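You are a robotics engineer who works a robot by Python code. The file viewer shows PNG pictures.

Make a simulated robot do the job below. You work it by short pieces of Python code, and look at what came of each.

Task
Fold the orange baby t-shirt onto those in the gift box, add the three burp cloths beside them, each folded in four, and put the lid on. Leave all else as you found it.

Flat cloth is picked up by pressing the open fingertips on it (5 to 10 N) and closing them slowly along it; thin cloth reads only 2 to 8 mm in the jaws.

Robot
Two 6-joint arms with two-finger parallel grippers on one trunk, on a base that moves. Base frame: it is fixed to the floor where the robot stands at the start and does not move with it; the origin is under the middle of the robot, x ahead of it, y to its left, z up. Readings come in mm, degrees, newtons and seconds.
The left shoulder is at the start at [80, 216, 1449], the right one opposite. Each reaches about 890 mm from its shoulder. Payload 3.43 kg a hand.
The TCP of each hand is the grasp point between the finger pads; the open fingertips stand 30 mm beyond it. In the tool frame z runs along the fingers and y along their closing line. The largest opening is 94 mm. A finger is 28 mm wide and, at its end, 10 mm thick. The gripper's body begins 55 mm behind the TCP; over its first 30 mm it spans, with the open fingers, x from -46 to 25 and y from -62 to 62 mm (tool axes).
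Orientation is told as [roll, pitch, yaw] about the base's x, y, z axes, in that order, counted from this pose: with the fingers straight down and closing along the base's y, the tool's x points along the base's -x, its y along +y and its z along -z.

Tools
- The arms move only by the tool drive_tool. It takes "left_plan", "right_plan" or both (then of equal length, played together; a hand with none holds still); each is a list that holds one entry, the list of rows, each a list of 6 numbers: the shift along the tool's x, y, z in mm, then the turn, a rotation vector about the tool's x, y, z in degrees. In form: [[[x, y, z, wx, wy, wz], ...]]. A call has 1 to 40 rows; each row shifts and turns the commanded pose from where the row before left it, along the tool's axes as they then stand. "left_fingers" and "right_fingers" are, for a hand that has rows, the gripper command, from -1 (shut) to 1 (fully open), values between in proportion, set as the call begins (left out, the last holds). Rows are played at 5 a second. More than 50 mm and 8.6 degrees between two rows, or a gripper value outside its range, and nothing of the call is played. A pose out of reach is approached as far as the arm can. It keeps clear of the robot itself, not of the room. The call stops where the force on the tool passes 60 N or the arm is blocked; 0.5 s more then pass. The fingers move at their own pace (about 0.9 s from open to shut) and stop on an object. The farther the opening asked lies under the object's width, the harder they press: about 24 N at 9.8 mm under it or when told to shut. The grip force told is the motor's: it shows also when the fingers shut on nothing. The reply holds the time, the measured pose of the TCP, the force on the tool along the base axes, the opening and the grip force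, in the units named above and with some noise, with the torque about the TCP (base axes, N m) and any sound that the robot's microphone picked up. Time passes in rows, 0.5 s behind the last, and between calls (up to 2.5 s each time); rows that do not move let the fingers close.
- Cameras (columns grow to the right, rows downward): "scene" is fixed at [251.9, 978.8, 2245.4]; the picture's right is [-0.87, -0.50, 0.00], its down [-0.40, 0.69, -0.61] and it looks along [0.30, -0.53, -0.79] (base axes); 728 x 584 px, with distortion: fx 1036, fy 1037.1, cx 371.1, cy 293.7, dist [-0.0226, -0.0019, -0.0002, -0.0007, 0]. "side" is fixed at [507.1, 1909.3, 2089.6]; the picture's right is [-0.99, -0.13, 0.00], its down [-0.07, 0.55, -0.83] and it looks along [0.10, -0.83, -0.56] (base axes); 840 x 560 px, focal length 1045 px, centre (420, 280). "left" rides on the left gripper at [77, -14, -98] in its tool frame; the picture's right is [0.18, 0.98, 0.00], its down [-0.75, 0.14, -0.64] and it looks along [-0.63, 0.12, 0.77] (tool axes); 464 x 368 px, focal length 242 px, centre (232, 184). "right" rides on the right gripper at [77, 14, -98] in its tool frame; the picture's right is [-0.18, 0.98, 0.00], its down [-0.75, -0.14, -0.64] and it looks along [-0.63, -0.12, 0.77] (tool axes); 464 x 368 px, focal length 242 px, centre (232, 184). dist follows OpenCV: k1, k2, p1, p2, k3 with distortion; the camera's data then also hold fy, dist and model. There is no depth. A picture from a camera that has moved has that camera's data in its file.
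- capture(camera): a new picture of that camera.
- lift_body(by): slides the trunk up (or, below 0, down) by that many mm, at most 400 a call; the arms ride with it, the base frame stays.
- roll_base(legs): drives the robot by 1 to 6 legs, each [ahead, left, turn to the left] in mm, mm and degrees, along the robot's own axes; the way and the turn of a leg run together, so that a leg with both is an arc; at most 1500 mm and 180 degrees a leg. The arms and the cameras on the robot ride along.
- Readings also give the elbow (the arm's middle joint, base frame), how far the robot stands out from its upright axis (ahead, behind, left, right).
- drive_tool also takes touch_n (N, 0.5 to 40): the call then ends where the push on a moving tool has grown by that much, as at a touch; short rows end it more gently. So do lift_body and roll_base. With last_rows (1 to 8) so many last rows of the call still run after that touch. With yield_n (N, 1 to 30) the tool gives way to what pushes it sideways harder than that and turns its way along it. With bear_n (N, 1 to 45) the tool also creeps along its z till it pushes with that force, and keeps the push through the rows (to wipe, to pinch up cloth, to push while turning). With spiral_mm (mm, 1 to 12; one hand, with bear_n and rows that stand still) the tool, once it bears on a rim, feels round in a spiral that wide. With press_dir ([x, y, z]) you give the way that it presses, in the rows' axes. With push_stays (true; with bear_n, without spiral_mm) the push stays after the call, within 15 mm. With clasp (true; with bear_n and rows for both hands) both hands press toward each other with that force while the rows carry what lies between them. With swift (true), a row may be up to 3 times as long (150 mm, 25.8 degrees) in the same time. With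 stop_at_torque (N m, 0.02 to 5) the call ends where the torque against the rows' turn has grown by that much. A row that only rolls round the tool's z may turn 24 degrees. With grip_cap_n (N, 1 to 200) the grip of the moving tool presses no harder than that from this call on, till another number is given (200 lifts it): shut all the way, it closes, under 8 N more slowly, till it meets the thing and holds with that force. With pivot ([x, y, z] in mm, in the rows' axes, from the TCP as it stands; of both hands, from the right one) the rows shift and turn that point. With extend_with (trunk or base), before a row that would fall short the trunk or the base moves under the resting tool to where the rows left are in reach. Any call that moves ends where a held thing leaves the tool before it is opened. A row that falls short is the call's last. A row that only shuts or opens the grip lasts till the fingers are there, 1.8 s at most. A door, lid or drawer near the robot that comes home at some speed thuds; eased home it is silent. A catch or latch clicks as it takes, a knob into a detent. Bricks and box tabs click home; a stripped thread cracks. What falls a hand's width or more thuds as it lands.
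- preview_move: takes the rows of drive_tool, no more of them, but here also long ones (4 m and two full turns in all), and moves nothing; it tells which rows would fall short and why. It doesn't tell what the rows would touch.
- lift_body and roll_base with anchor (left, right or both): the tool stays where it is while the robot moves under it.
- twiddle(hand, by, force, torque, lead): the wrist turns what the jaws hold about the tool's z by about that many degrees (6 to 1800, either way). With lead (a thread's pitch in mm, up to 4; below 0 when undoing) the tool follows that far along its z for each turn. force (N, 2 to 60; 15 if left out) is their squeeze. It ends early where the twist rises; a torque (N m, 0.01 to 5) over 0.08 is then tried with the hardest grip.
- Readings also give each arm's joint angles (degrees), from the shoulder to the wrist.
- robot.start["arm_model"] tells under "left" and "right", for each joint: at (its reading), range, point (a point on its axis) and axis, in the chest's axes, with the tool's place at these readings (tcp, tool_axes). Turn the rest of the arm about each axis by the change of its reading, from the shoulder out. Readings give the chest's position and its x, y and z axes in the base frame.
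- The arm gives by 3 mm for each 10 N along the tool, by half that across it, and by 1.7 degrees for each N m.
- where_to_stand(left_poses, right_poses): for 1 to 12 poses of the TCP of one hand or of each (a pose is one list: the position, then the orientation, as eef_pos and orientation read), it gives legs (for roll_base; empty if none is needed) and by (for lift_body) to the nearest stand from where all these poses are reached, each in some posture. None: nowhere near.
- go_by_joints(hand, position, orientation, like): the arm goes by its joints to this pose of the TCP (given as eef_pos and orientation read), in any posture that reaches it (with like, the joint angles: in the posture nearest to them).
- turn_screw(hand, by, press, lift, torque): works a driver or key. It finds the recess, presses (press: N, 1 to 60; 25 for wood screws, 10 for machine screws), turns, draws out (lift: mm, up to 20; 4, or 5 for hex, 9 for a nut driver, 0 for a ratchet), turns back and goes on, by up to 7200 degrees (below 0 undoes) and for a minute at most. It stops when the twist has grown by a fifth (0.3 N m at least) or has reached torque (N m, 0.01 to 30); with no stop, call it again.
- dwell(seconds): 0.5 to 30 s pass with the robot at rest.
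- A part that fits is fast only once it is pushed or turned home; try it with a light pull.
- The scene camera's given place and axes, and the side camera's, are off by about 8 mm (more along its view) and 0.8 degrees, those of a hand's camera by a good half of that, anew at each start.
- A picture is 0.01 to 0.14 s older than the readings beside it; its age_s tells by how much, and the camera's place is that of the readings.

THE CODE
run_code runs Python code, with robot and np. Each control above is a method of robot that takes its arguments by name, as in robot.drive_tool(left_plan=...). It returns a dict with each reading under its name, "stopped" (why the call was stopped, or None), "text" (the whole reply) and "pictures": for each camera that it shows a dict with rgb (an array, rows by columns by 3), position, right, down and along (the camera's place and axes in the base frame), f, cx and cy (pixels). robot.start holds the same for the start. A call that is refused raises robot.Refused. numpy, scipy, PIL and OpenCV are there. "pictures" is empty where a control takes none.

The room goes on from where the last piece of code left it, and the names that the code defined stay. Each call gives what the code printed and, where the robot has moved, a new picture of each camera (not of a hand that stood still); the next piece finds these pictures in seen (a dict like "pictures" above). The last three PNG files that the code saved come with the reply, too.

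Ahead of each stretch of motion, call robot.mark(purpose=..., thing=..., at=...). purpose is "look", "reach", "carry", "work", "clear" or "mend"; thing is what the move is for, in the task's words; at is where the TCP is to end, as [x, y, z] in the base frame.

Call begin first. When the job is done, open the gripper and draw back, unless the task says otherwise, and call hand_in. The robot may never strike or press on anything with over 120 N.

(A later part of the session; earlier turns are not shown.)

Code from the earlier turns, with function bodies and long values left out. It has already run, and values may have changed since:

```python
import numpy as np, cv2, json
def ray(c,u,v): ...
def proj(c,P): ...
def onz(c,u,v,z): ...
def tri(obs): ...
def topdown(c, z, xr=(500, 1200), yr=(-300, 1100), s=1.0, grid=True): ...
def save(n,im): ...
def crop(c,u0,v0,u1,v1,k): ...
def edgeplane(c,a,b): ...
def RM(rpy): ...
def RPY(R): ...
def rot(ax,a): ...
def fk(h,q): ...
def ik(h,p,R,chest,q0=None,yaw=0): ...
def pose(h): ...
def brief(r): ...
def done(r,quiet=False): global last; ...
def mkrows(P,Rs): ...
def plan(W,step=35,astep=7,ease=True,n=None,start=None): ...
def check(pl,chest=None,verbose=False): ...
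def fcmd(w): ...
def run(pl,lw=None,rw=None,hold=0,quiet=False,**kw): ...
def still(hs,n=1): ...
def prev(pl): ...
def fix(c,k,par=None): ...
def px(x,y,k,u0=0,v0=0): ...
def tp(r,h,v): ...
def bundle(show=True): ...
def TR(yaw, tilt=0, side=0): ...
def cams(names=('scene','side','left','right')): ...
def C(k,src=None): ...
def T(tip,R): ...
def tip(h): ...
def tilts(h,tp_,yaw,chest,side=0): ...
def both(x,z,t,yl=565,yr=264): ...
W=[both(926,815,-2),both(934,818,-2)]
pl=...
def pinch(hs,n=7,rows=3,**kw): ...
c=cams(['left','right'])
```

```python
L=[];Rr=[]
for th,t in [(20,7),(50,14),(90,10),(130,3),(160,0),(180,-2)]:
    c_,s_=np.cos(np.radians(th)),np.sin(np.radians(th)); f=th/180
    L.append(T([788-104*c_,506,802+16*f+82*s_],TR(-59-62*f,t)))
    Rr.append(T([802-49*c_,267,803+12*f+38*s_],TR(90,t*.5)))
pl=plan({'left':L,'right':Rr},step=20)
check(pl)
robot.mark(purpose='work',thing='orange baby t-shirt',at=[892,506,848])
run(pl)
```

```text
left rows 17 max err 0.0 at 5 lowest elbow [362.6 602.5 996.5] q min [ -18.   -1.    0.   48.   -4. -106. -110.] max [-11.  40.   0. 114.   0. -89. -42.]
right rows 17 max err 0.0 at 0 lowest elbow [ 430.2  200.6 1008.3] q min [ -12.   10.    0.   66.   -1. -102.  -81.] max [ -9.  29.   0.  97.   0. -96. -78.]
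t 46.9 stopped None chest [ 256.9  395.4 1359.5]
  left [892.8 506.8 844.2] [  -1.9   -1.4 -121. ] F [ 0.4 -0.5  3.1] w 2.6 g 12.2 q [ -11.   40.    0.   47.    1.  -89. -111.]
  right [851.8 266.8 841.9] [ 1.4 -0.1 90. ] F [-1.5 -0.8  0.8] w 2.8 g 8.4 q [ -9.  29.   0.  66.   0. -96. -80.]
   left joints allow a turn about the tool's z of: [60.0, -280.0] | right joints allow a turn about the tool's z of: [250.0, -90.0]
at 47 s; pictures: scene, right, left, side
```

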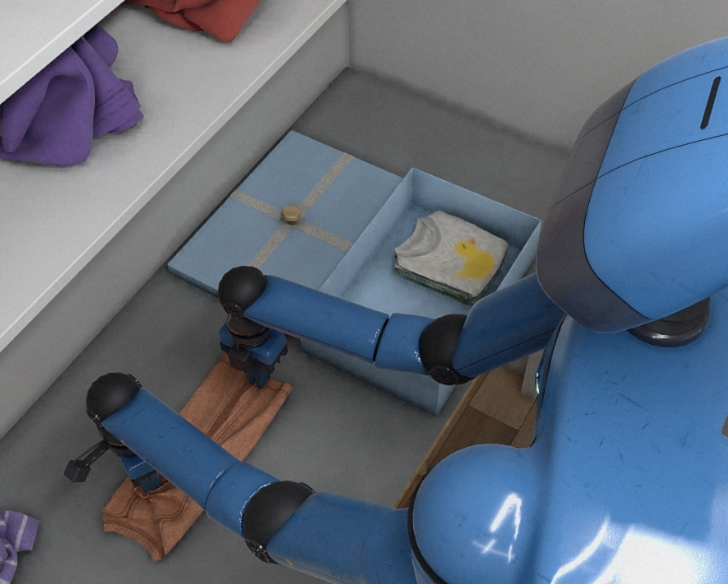

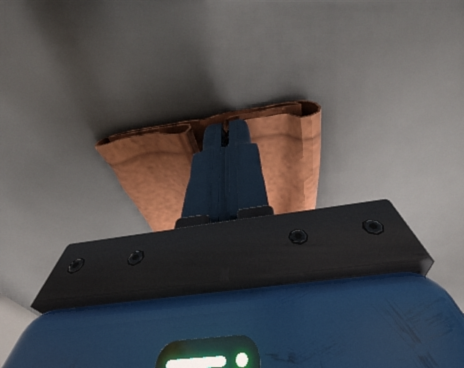

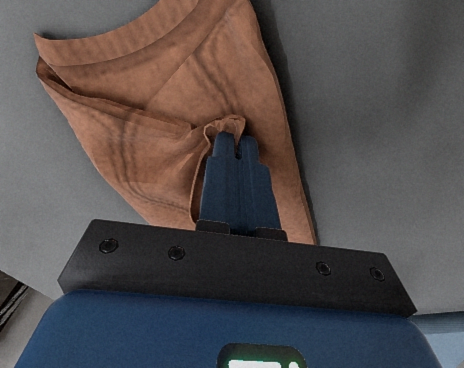

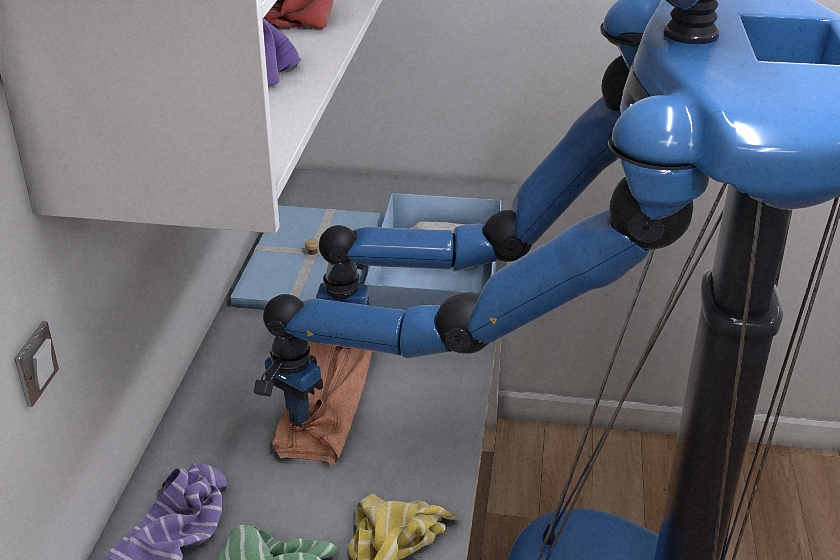

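```python
def tds(names,z,xr,yr,s=2,src=None): return np.hstack([topdown(C(k,src),z,xr,yr,s) for k in names])
save('td',np.vstack([tds(['scene','side'],808,(740,980),(200,650)),tds(['left','right'],808,(740,980),(200,650))]))
save('a',np.hstack([crop(seen['left'],20,0,340,240,3),crop(seen['side'],250,330,390,474,5)]))
```

```text
at 47 s; pictures: td.png, a.png
```

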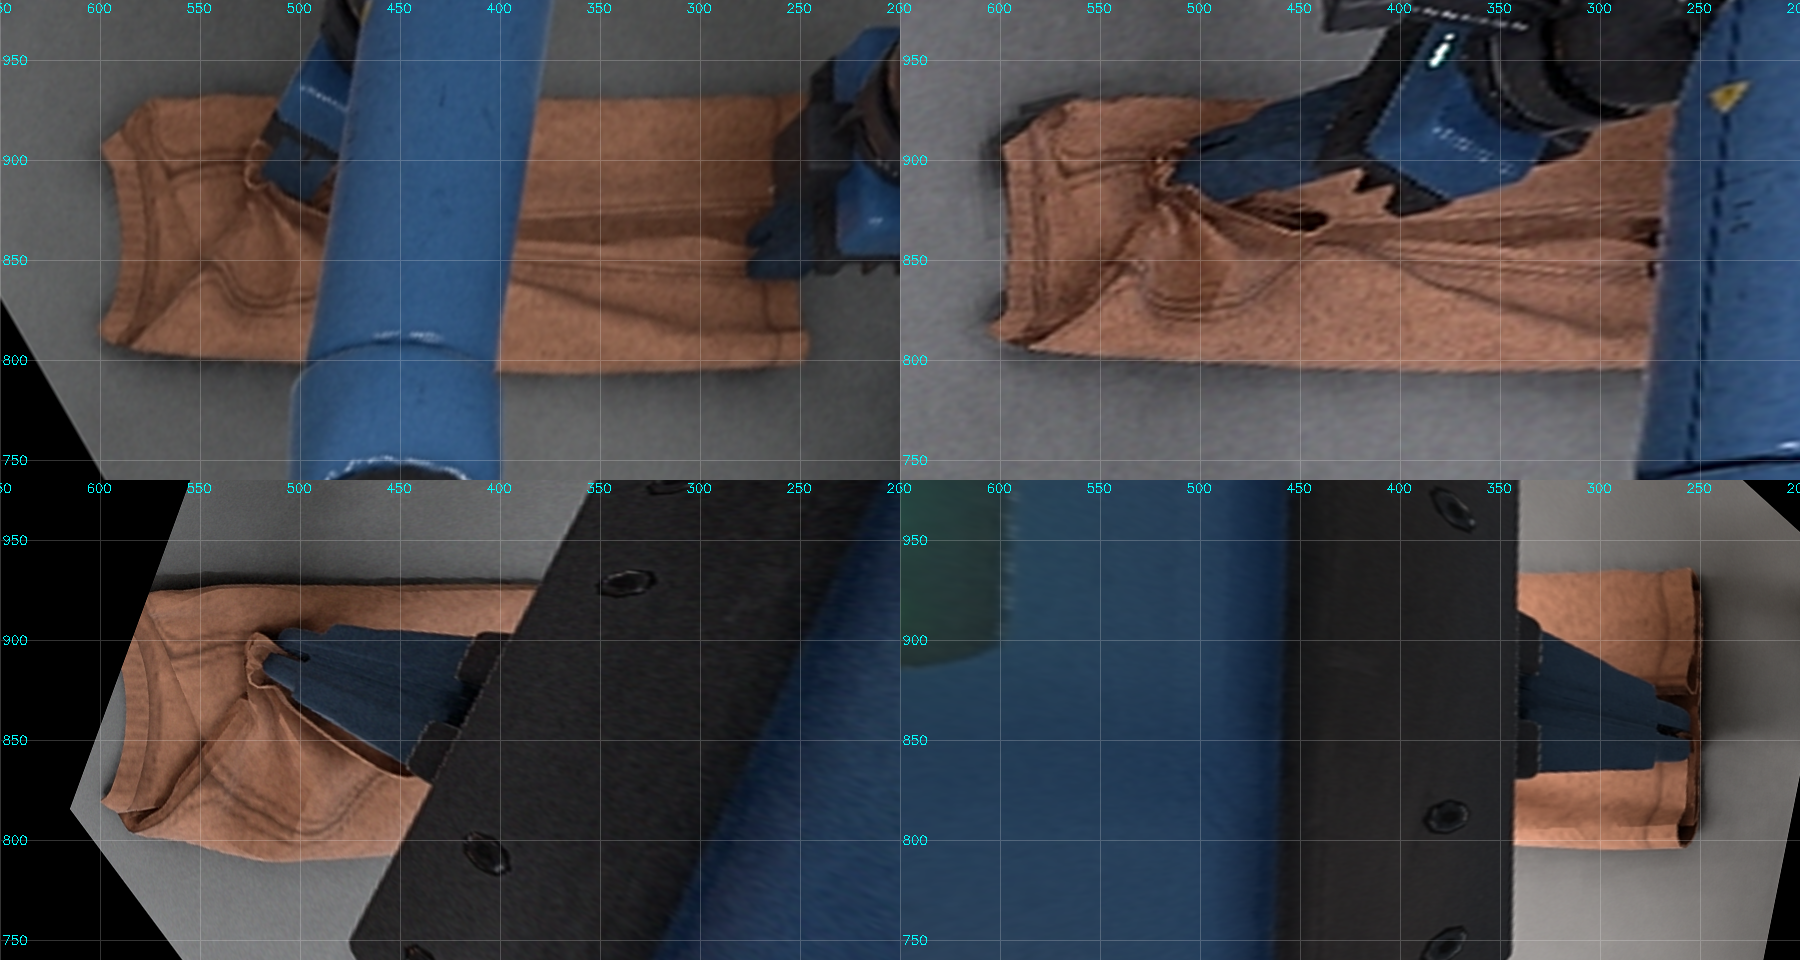

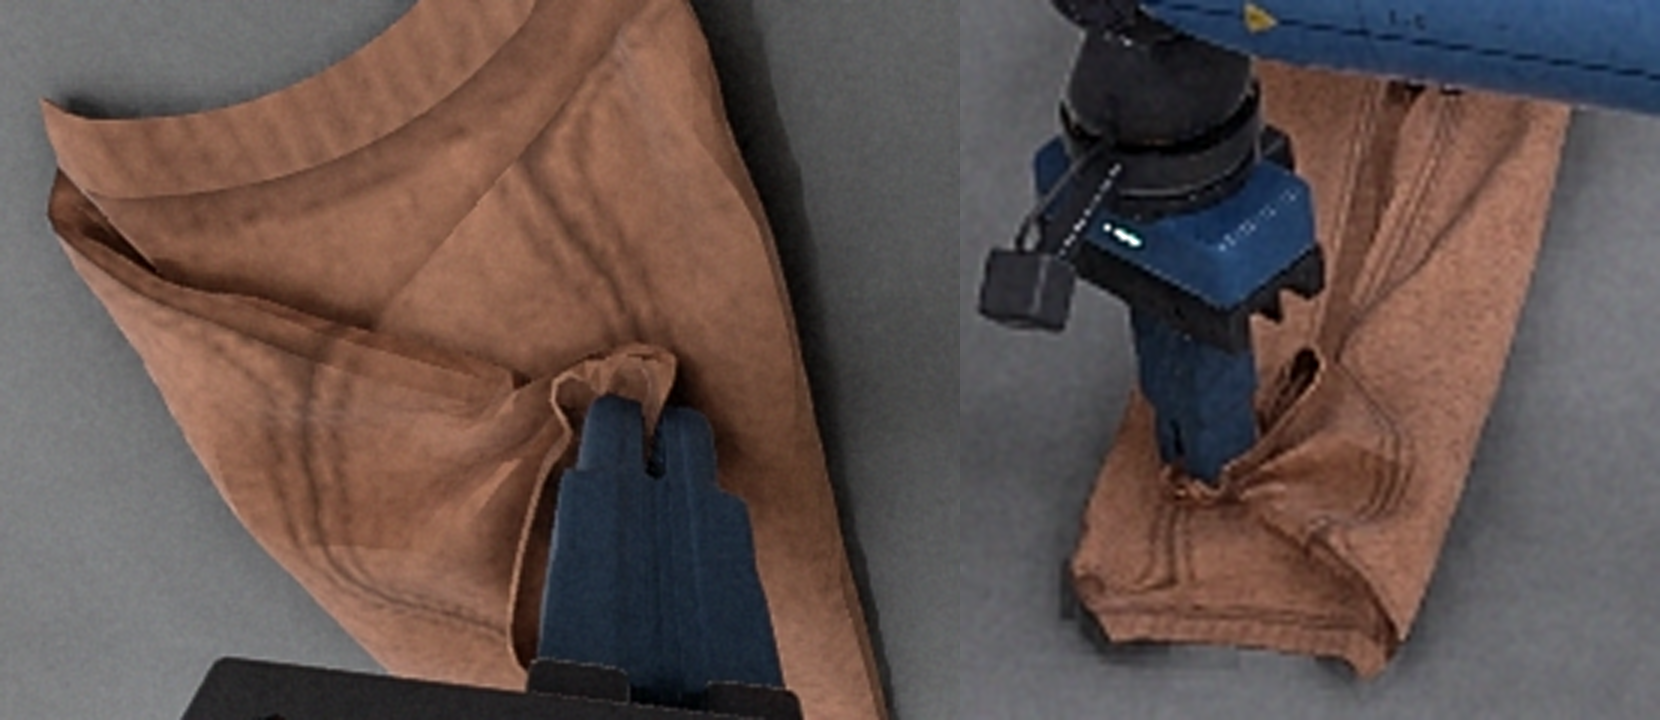

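```python
robot.mark(purpose='clear',thing='orange baby t-shirt',at=[900,518,900])
run(plan({'left':[T([884,520,820],TR(-121,-2))],'right':[T([853,267,815],TR(90,-1))]},n=3,ease=False),quiet=True)
run(plan({'left':[T([899,515,822],TR(-121,-2))],'right':[T([870,267,818],TR(90,-1))]},n=4,ease=False),lw=30,rw=28,quiet=True)
pl=plan({'left':[T([902,512,868],TR(-115,2)),T([868,440,895],TR(-70,6))],
         'right':[T([868,266,865],TR(88,2)),T([715,250,905],TR(40,14))]})
check(pl); run(pl)
c=cams()
save('td',np.vstack([tds(['scene','side'],808,(740,980),(200,650),src=c)]))
save('a',np.hstack([crop(c['scene'],90,340,310,580,3),crop(c['side'],250,330,390,474,5)]))
```

```text
left rows 11 max err 0.0 at 3 lowest elbow [ 545.7  540.7 1070. ] q min [ -19.   32.    0.   47.   -2. -102. -111.] max [-10.  40.   0.  76.   0. -89. -52.]
right rows 11 max err 0.0 at 7 lowest elbow [375.3 188.3 997.3] q min [ -12.    0.    0.   62.   -3. -108.  -81.] max [ -9.  32.   0. 122.   0. -94. -29.]
t 51.9 stopped None chest [ 256.8  395.6 1359.4]
  left [864.8 439.3 924.9] [  5.5  -1.7 -69.9] F [1.6 0.9 0.4] w 29.6 g 0.0 q [ -19.   32.    0.   75.   -2. -102.  -52.]
  right [707.4 250.3 934. ] [ -9.3 -10.9  40.6] F [ 0.3 -1.4 -0.4] w 27.7 g 0.1 q [ -12.    0.    0.  122.   -3. -108.  -29.]
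   left joints allow a turn about the tool's z of: [120.0, -220.0] | right joints allow a turn about the tool's z of: [200.0, -140.0]
at 52 s; pictures: scene, right, left, side, td.png, a.png
```

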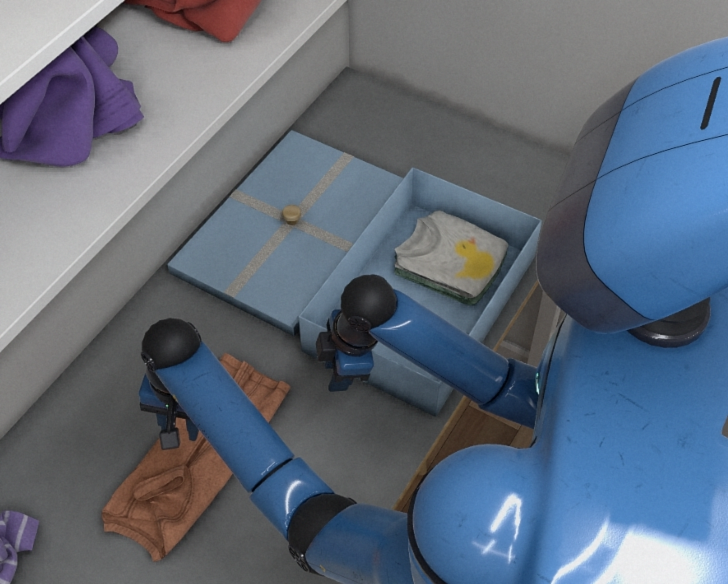

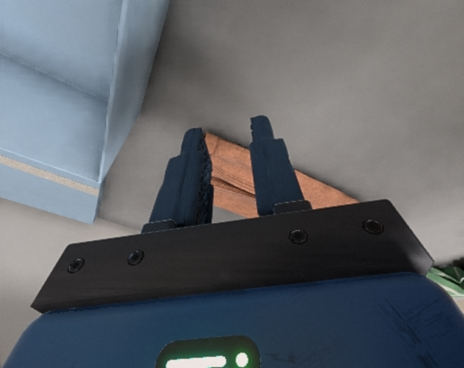

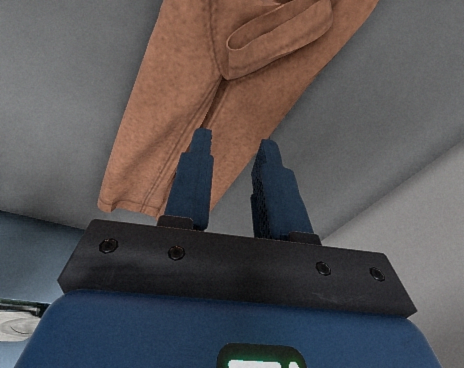

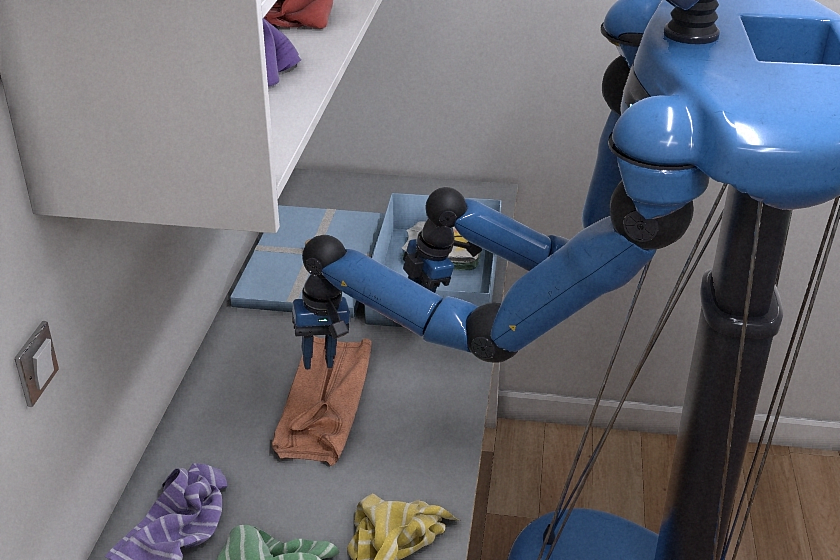

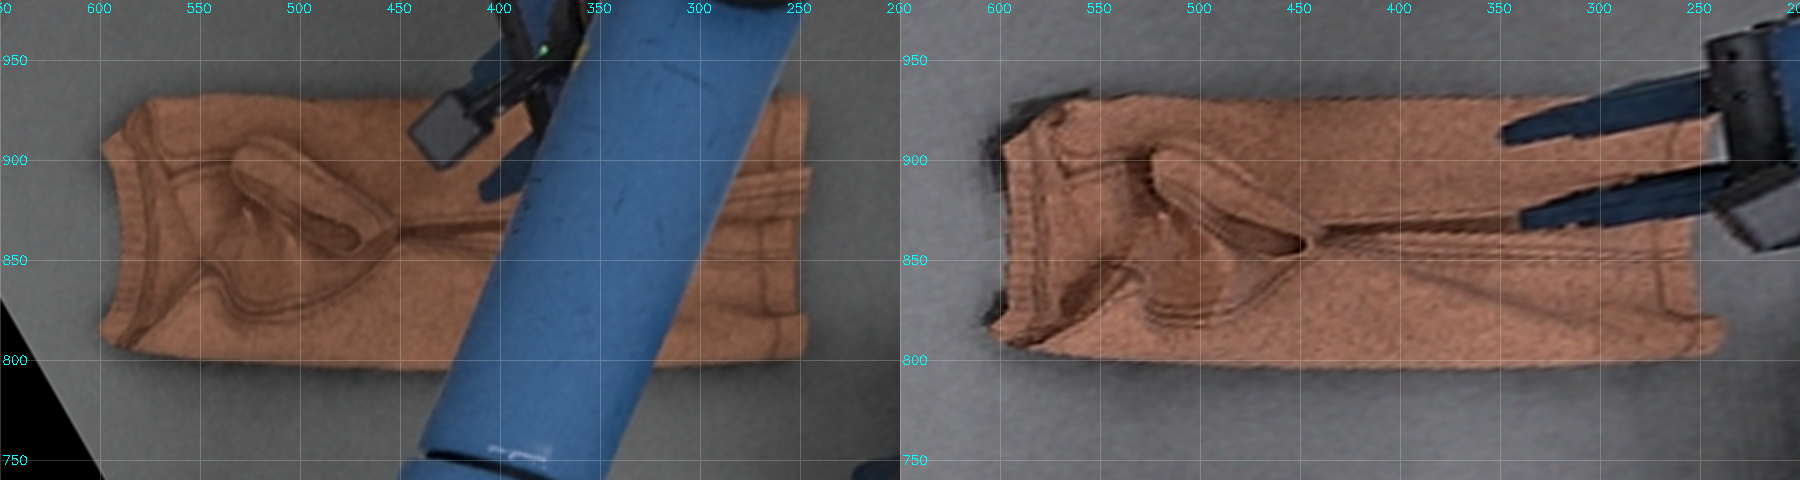

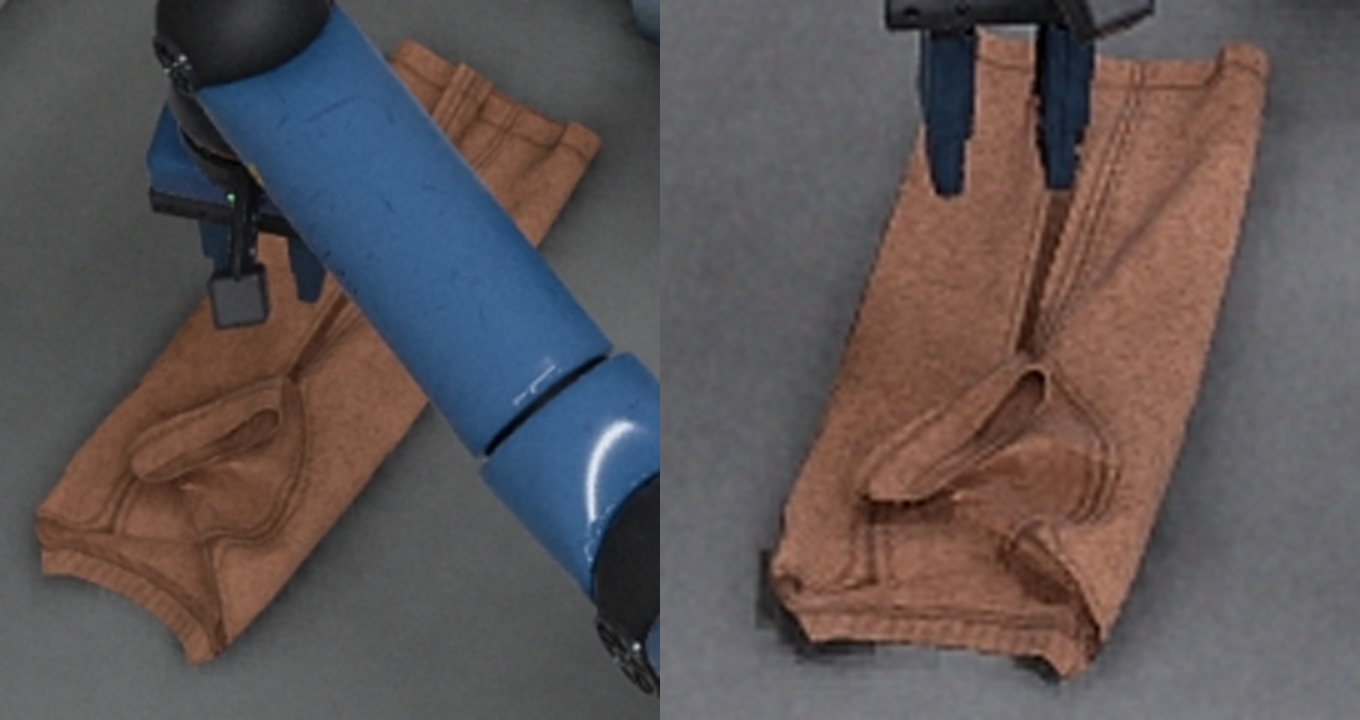

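```python
robot.mark(purpose='reach',thing='orange baby t-shirt',at=[872,270,840])
r=done(robot.roll_base(legs=[[40,-45,0]]))
pl=plan({'left':[T([876,290,868],TR(-15,0)),T([872,269,815],TR(0))],
         'right':[T([695,205,925],TR(15,22)),T([680,200,925],TR(0,28))]})
check(pl); run(pl,lw=36)
c=cams()
save('td',np.vstack([tds(['scene','side','left'],808,(740,980),(200,450),src=c)]))
```

```text
t 53.5 stopped None chest [ 298.7  349.6 1359.4]
  left [906.6 393.6 924.5] [  5.4  -1.6 -70.1] F [ 1.9 -1.  -0.1] w 29.6 g 0.0 q [ -19.   32.    0.   75.   -2. -102.  -52.]
  right [749.4 204.8 933.5] [ -9.2 -10.8  40.7] F [-0.3 -1.3 -0.6] w 27.7 g 0.0 q [ -12.    0.    0.  122.   -3. -108.  -29.]
left rows 12 max err 0.0 at 4 lowest elbow [ 588.7  493.7 1071.3] q min [ -31.   32.    0.   47.   -2. -103.  -52.] max [-19.  40.   0.  75.   0. -87.  31.]
right rows 12 max err 0.0 at 2 lowest elbow [382.1 134.9 995.3] q min [ -19.  -21.    0.  121.   -9. -109.  -29.] max [-12.   0.   0. 140.  -3. -93.  17.]
t 56.5 stopped None chest [ 297.5  351.  1359.4]
  left [870.9 269.8 845.2] [ 0.  -0.1  0.1] F [-0.4 -0.2  1.9] w 35.6 g 0.1 q [-31.  40.   0.  47.   0. -87.  31.]
  right [665.2 201.  951.7] [  0.1 -27.7  -0.1] F [ 0.2 -0.6  1.1] w 27.7 g 0.0 q [-18. -20.   0. 140.  -8. -94.  16.]
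   left joints allow a turn about the tool's z of: [200.0, -140.0] | right joints allow a turn about the tool's z of: [150.0, -180.0]
at 56 s; pictures: scene, right, left, side, td.png
```

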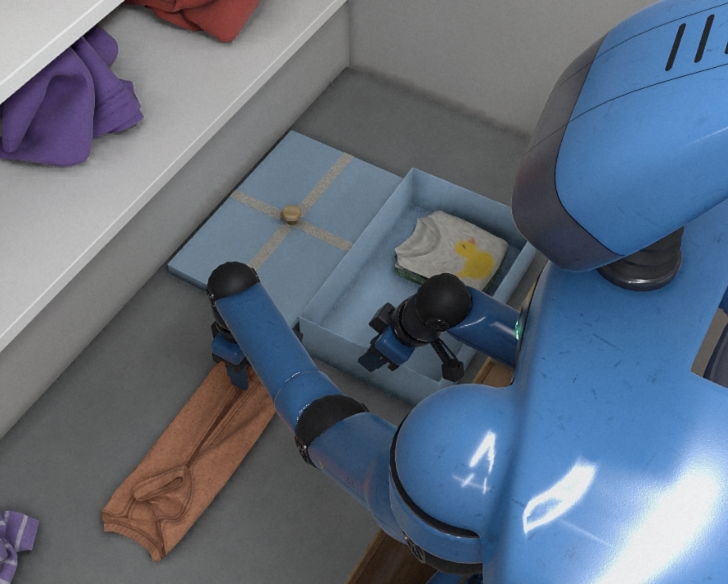

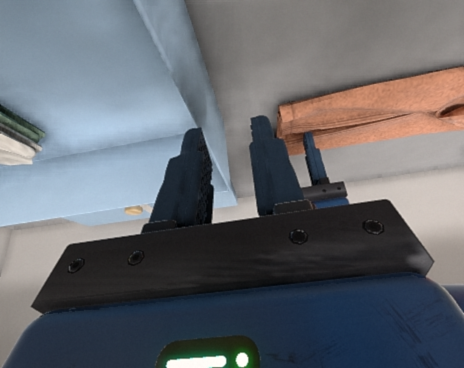

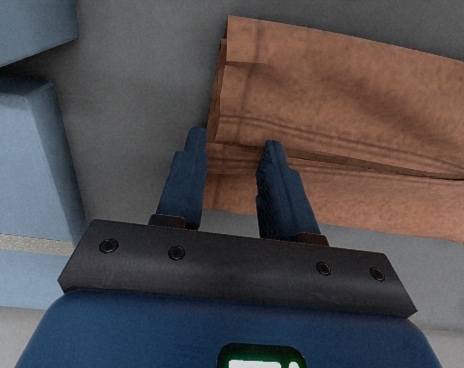

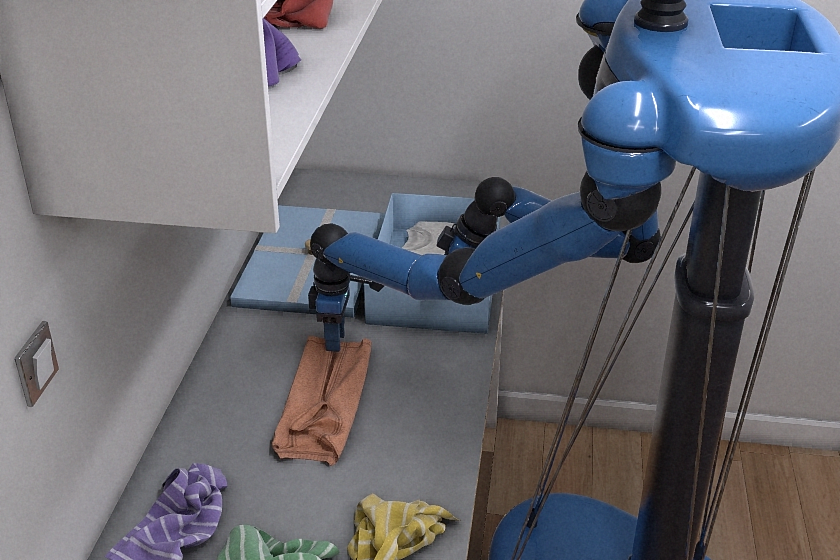

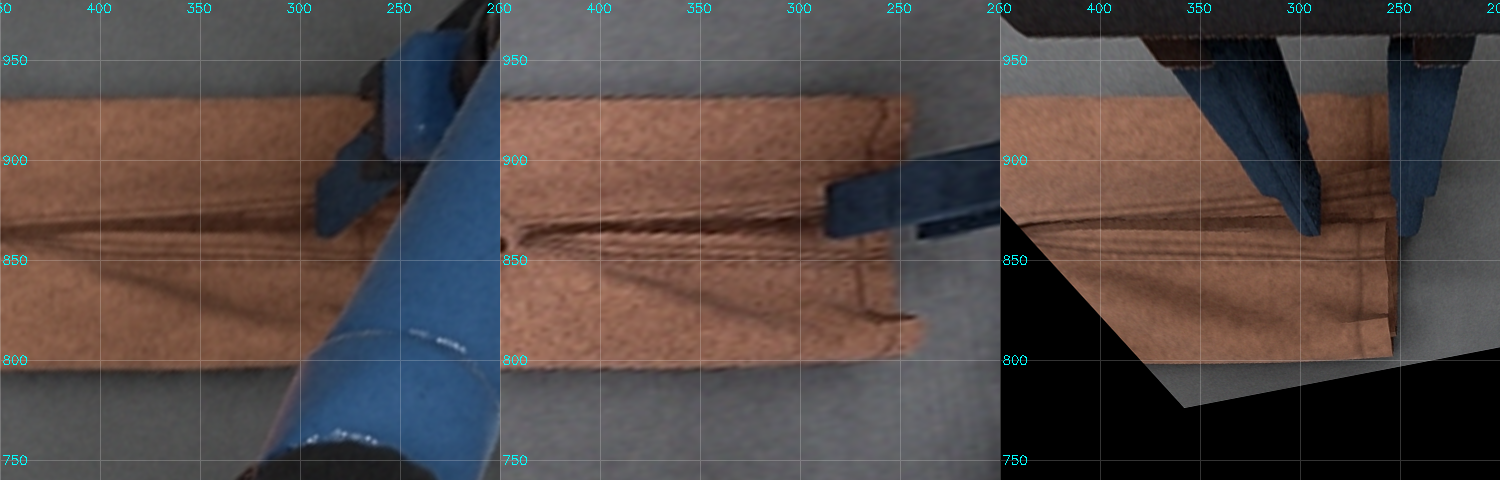

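```python
run(plan({'left':[T([875,276,808],TR(0))]},n=2,ease=False),lw=40,quiet=True)
robot.mark(purpose='work',thing='orange baby t-shirt',at=[875,276,834])
pinch(['left'],n=8,rows=2)
pl=plan({'left':[T([875,281,835],TR(0,0,-4)),T([874,305,880],TR(0,0,-10))]},step=18)
check(pl); run(pl,grip_cap_n=200,lw=0)
c=cams()
save('a',np.hstack([crop(c['left'],100,0,464,240,3),crop(c['side'],250,330,390,474,5)]))
```

```text
t 63.8 stopped None chest [ 296.7  351.2 1359.4]
  left [875.6 276.3 833.7] [-0.2 -0.5  0. ] F [0.9 1.2 8. ] w 4.7 g 7.2 q [-30.  41.   0.  43.  -0. -84.  30.]
  right [664.7 201.1 951.9] [  0.1 -27.7   0. ] F [-0.3 -0.1  0.4] w 27.7 g 0.1 q [-18. -20.   0. 140.  -8. -94.  16.]
   left joints allow a turn about the tool's z of: [200.0, -140.0]
touch z {'left': np.float64(804.8000456926013)}
left rows 7 max err 0.0 at 6 lowest elbow [ 583.7  474.8 1075.1] q min [-30.  33.   0.  43.  -0. -99.  26.] max [-24.  41.   0.  70.   9. -83.  30.]
t 65.6 stopped None chest [ 297.5  351.1 1359.4]
  left [874.  309.8 906.7] [-9.8  0.4  0. ] F [ 1.6 -1.3  0.4] w 4.0 g 5.1 q [-24.  33.   0.  70.   9. -99.  26.]
  right [665.3 201.  951.7] [  0.1 -27.7   0. ] F [-0.2 -1.2  0.5] w 27.7 g 0.1 q [-18. -20.   0. 140.  -8. -94.  16.]
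   left joints allow a turn about the tool's z of: [190.0, -140.0]
at 66 s; pictures: scene, left, side, a.png
```

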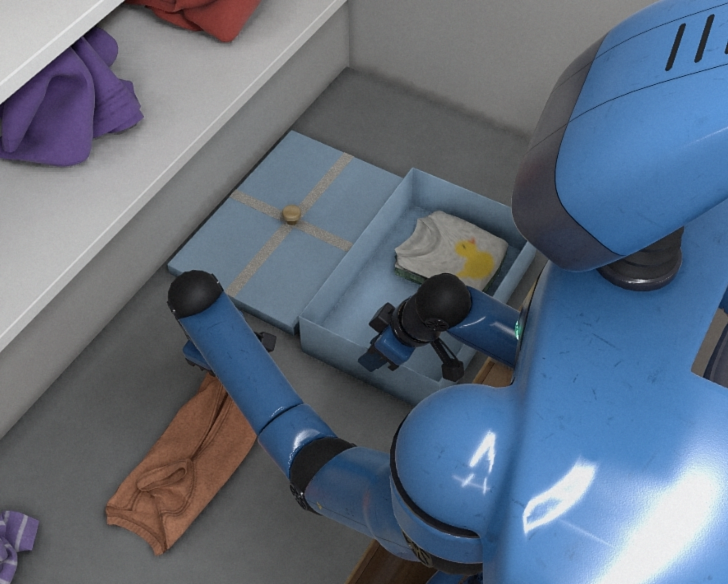

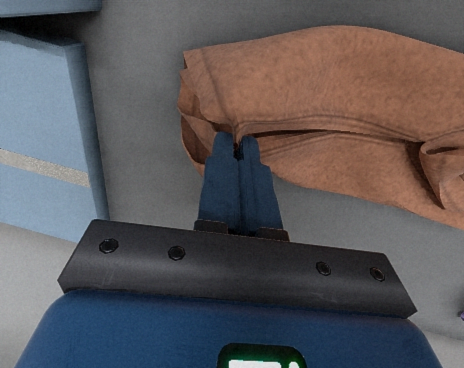

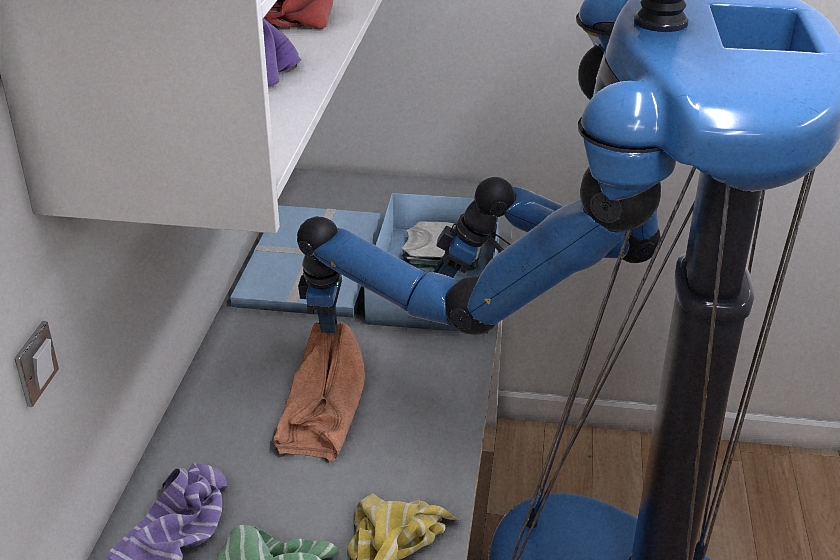

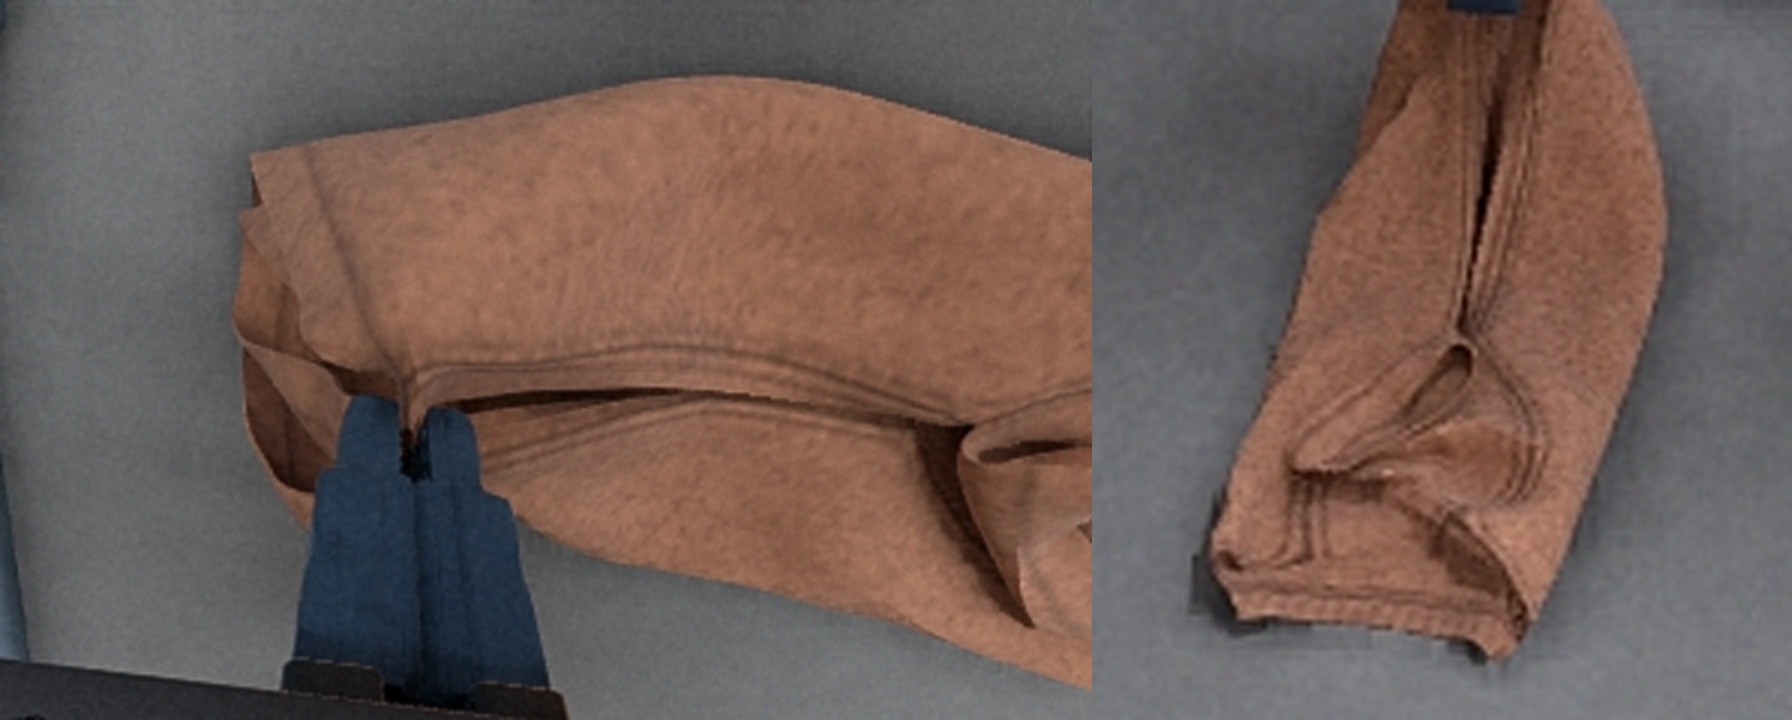

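```python
save('a',crop(c['right'],250,50,464,210,7))
save('b',crop(c['left'],150,20,330,200,7))
```

```text
at 66 s; pictures: a.png, b.png
```

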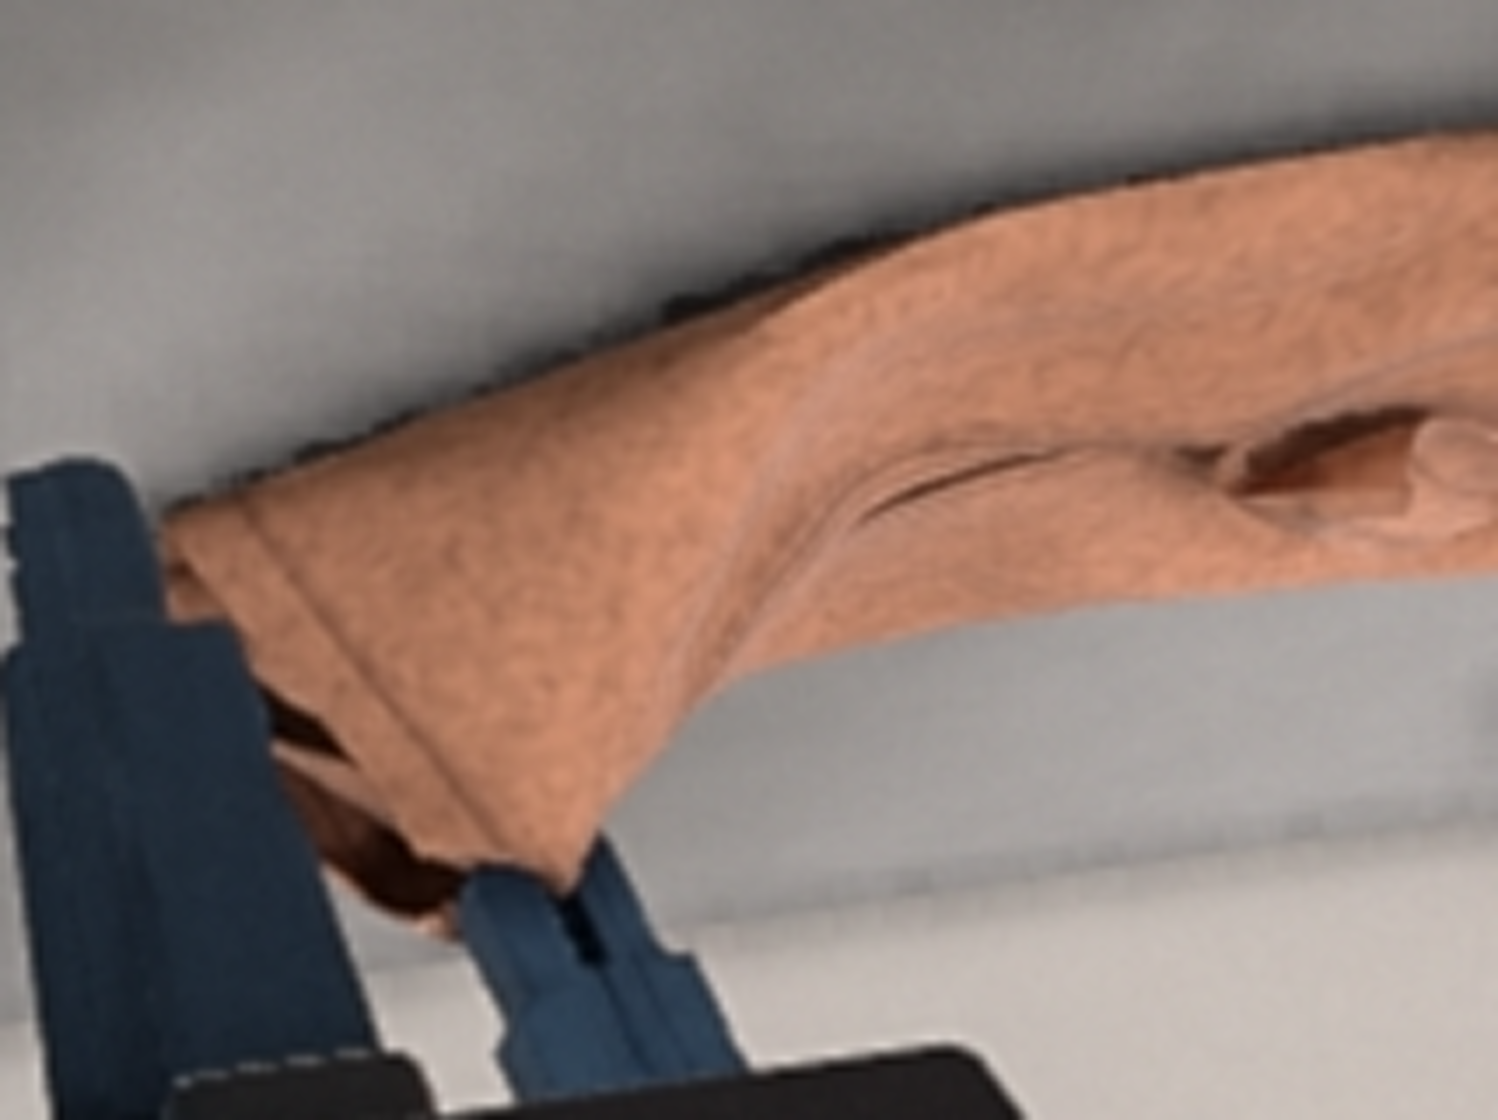

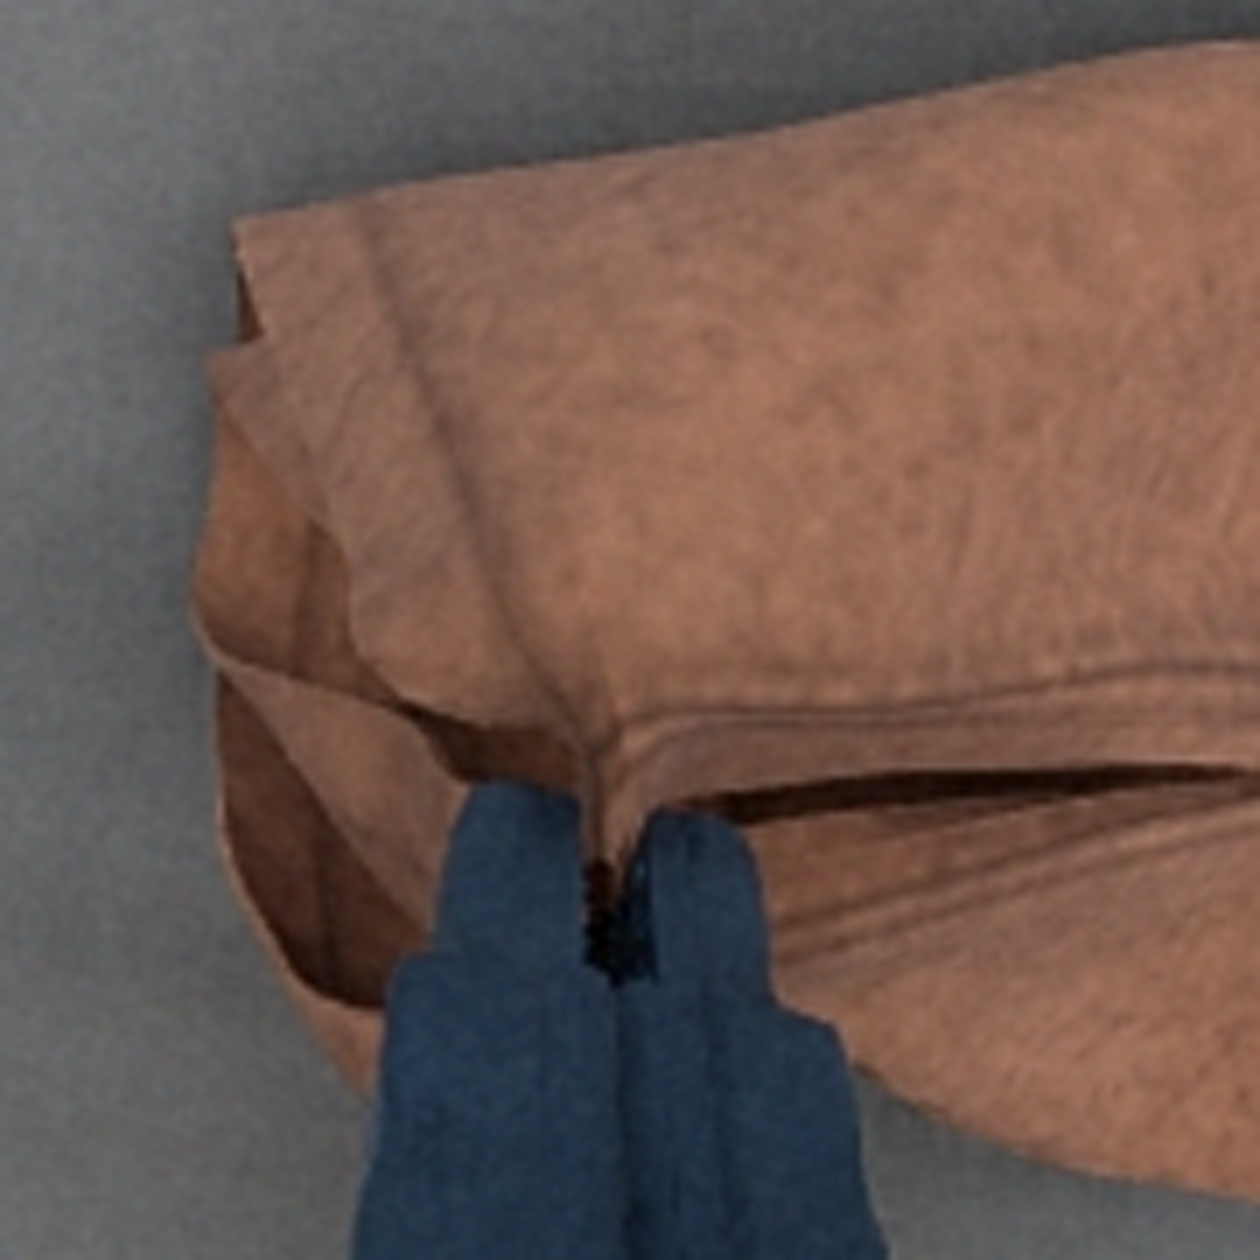

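```python
robot.mark(purpose='mend',thing='orange baby t-shirt',at=[875,272,840])
run(plan({'left':[T([875,281,838],TR(0,0,-3)),T([875,272,812],TR(0))]},step=16),quiet=True)
run(plan({'left':[T([875,268,813],TR(0)),T([874,260,828],TR(0,0,4))]},n=5,ease=False),lw=46)
c=cams()
save('a',np.hstack([crop(c['left'],100,0,464,240,3),crop(c['side'],250,330,390,474,5)]))
save('td',np.vstack([tds(['scene','side'],808,(740,980),(200,650),src=c),tds(['left','right'],806,(740,980),(200,650),src=c)]))
```

```text
t 68.9 stopped None chest [ 297.5  350.9 1359.4]
  left [874.  257.7 858.1] [ 4.1 -0.3  0. ] F [-0.9 -1.   0.2] w 45.6 g 0.1 q [-33.  44.   0.  41.  -4. -87.  33.]
  right [665.3 200.9 951.7] [  0.1 -27.7   0. ] F [ 0.  -1.   0.7] w 27.7 g 0.0 q [-18. -20.   0. 140.  -8. -94.  16.]
   left joints allow a turn about the tool's z of: [200.0, -130.0]
at 69 s; pictures: scene, left, side, a.png, td.png
```

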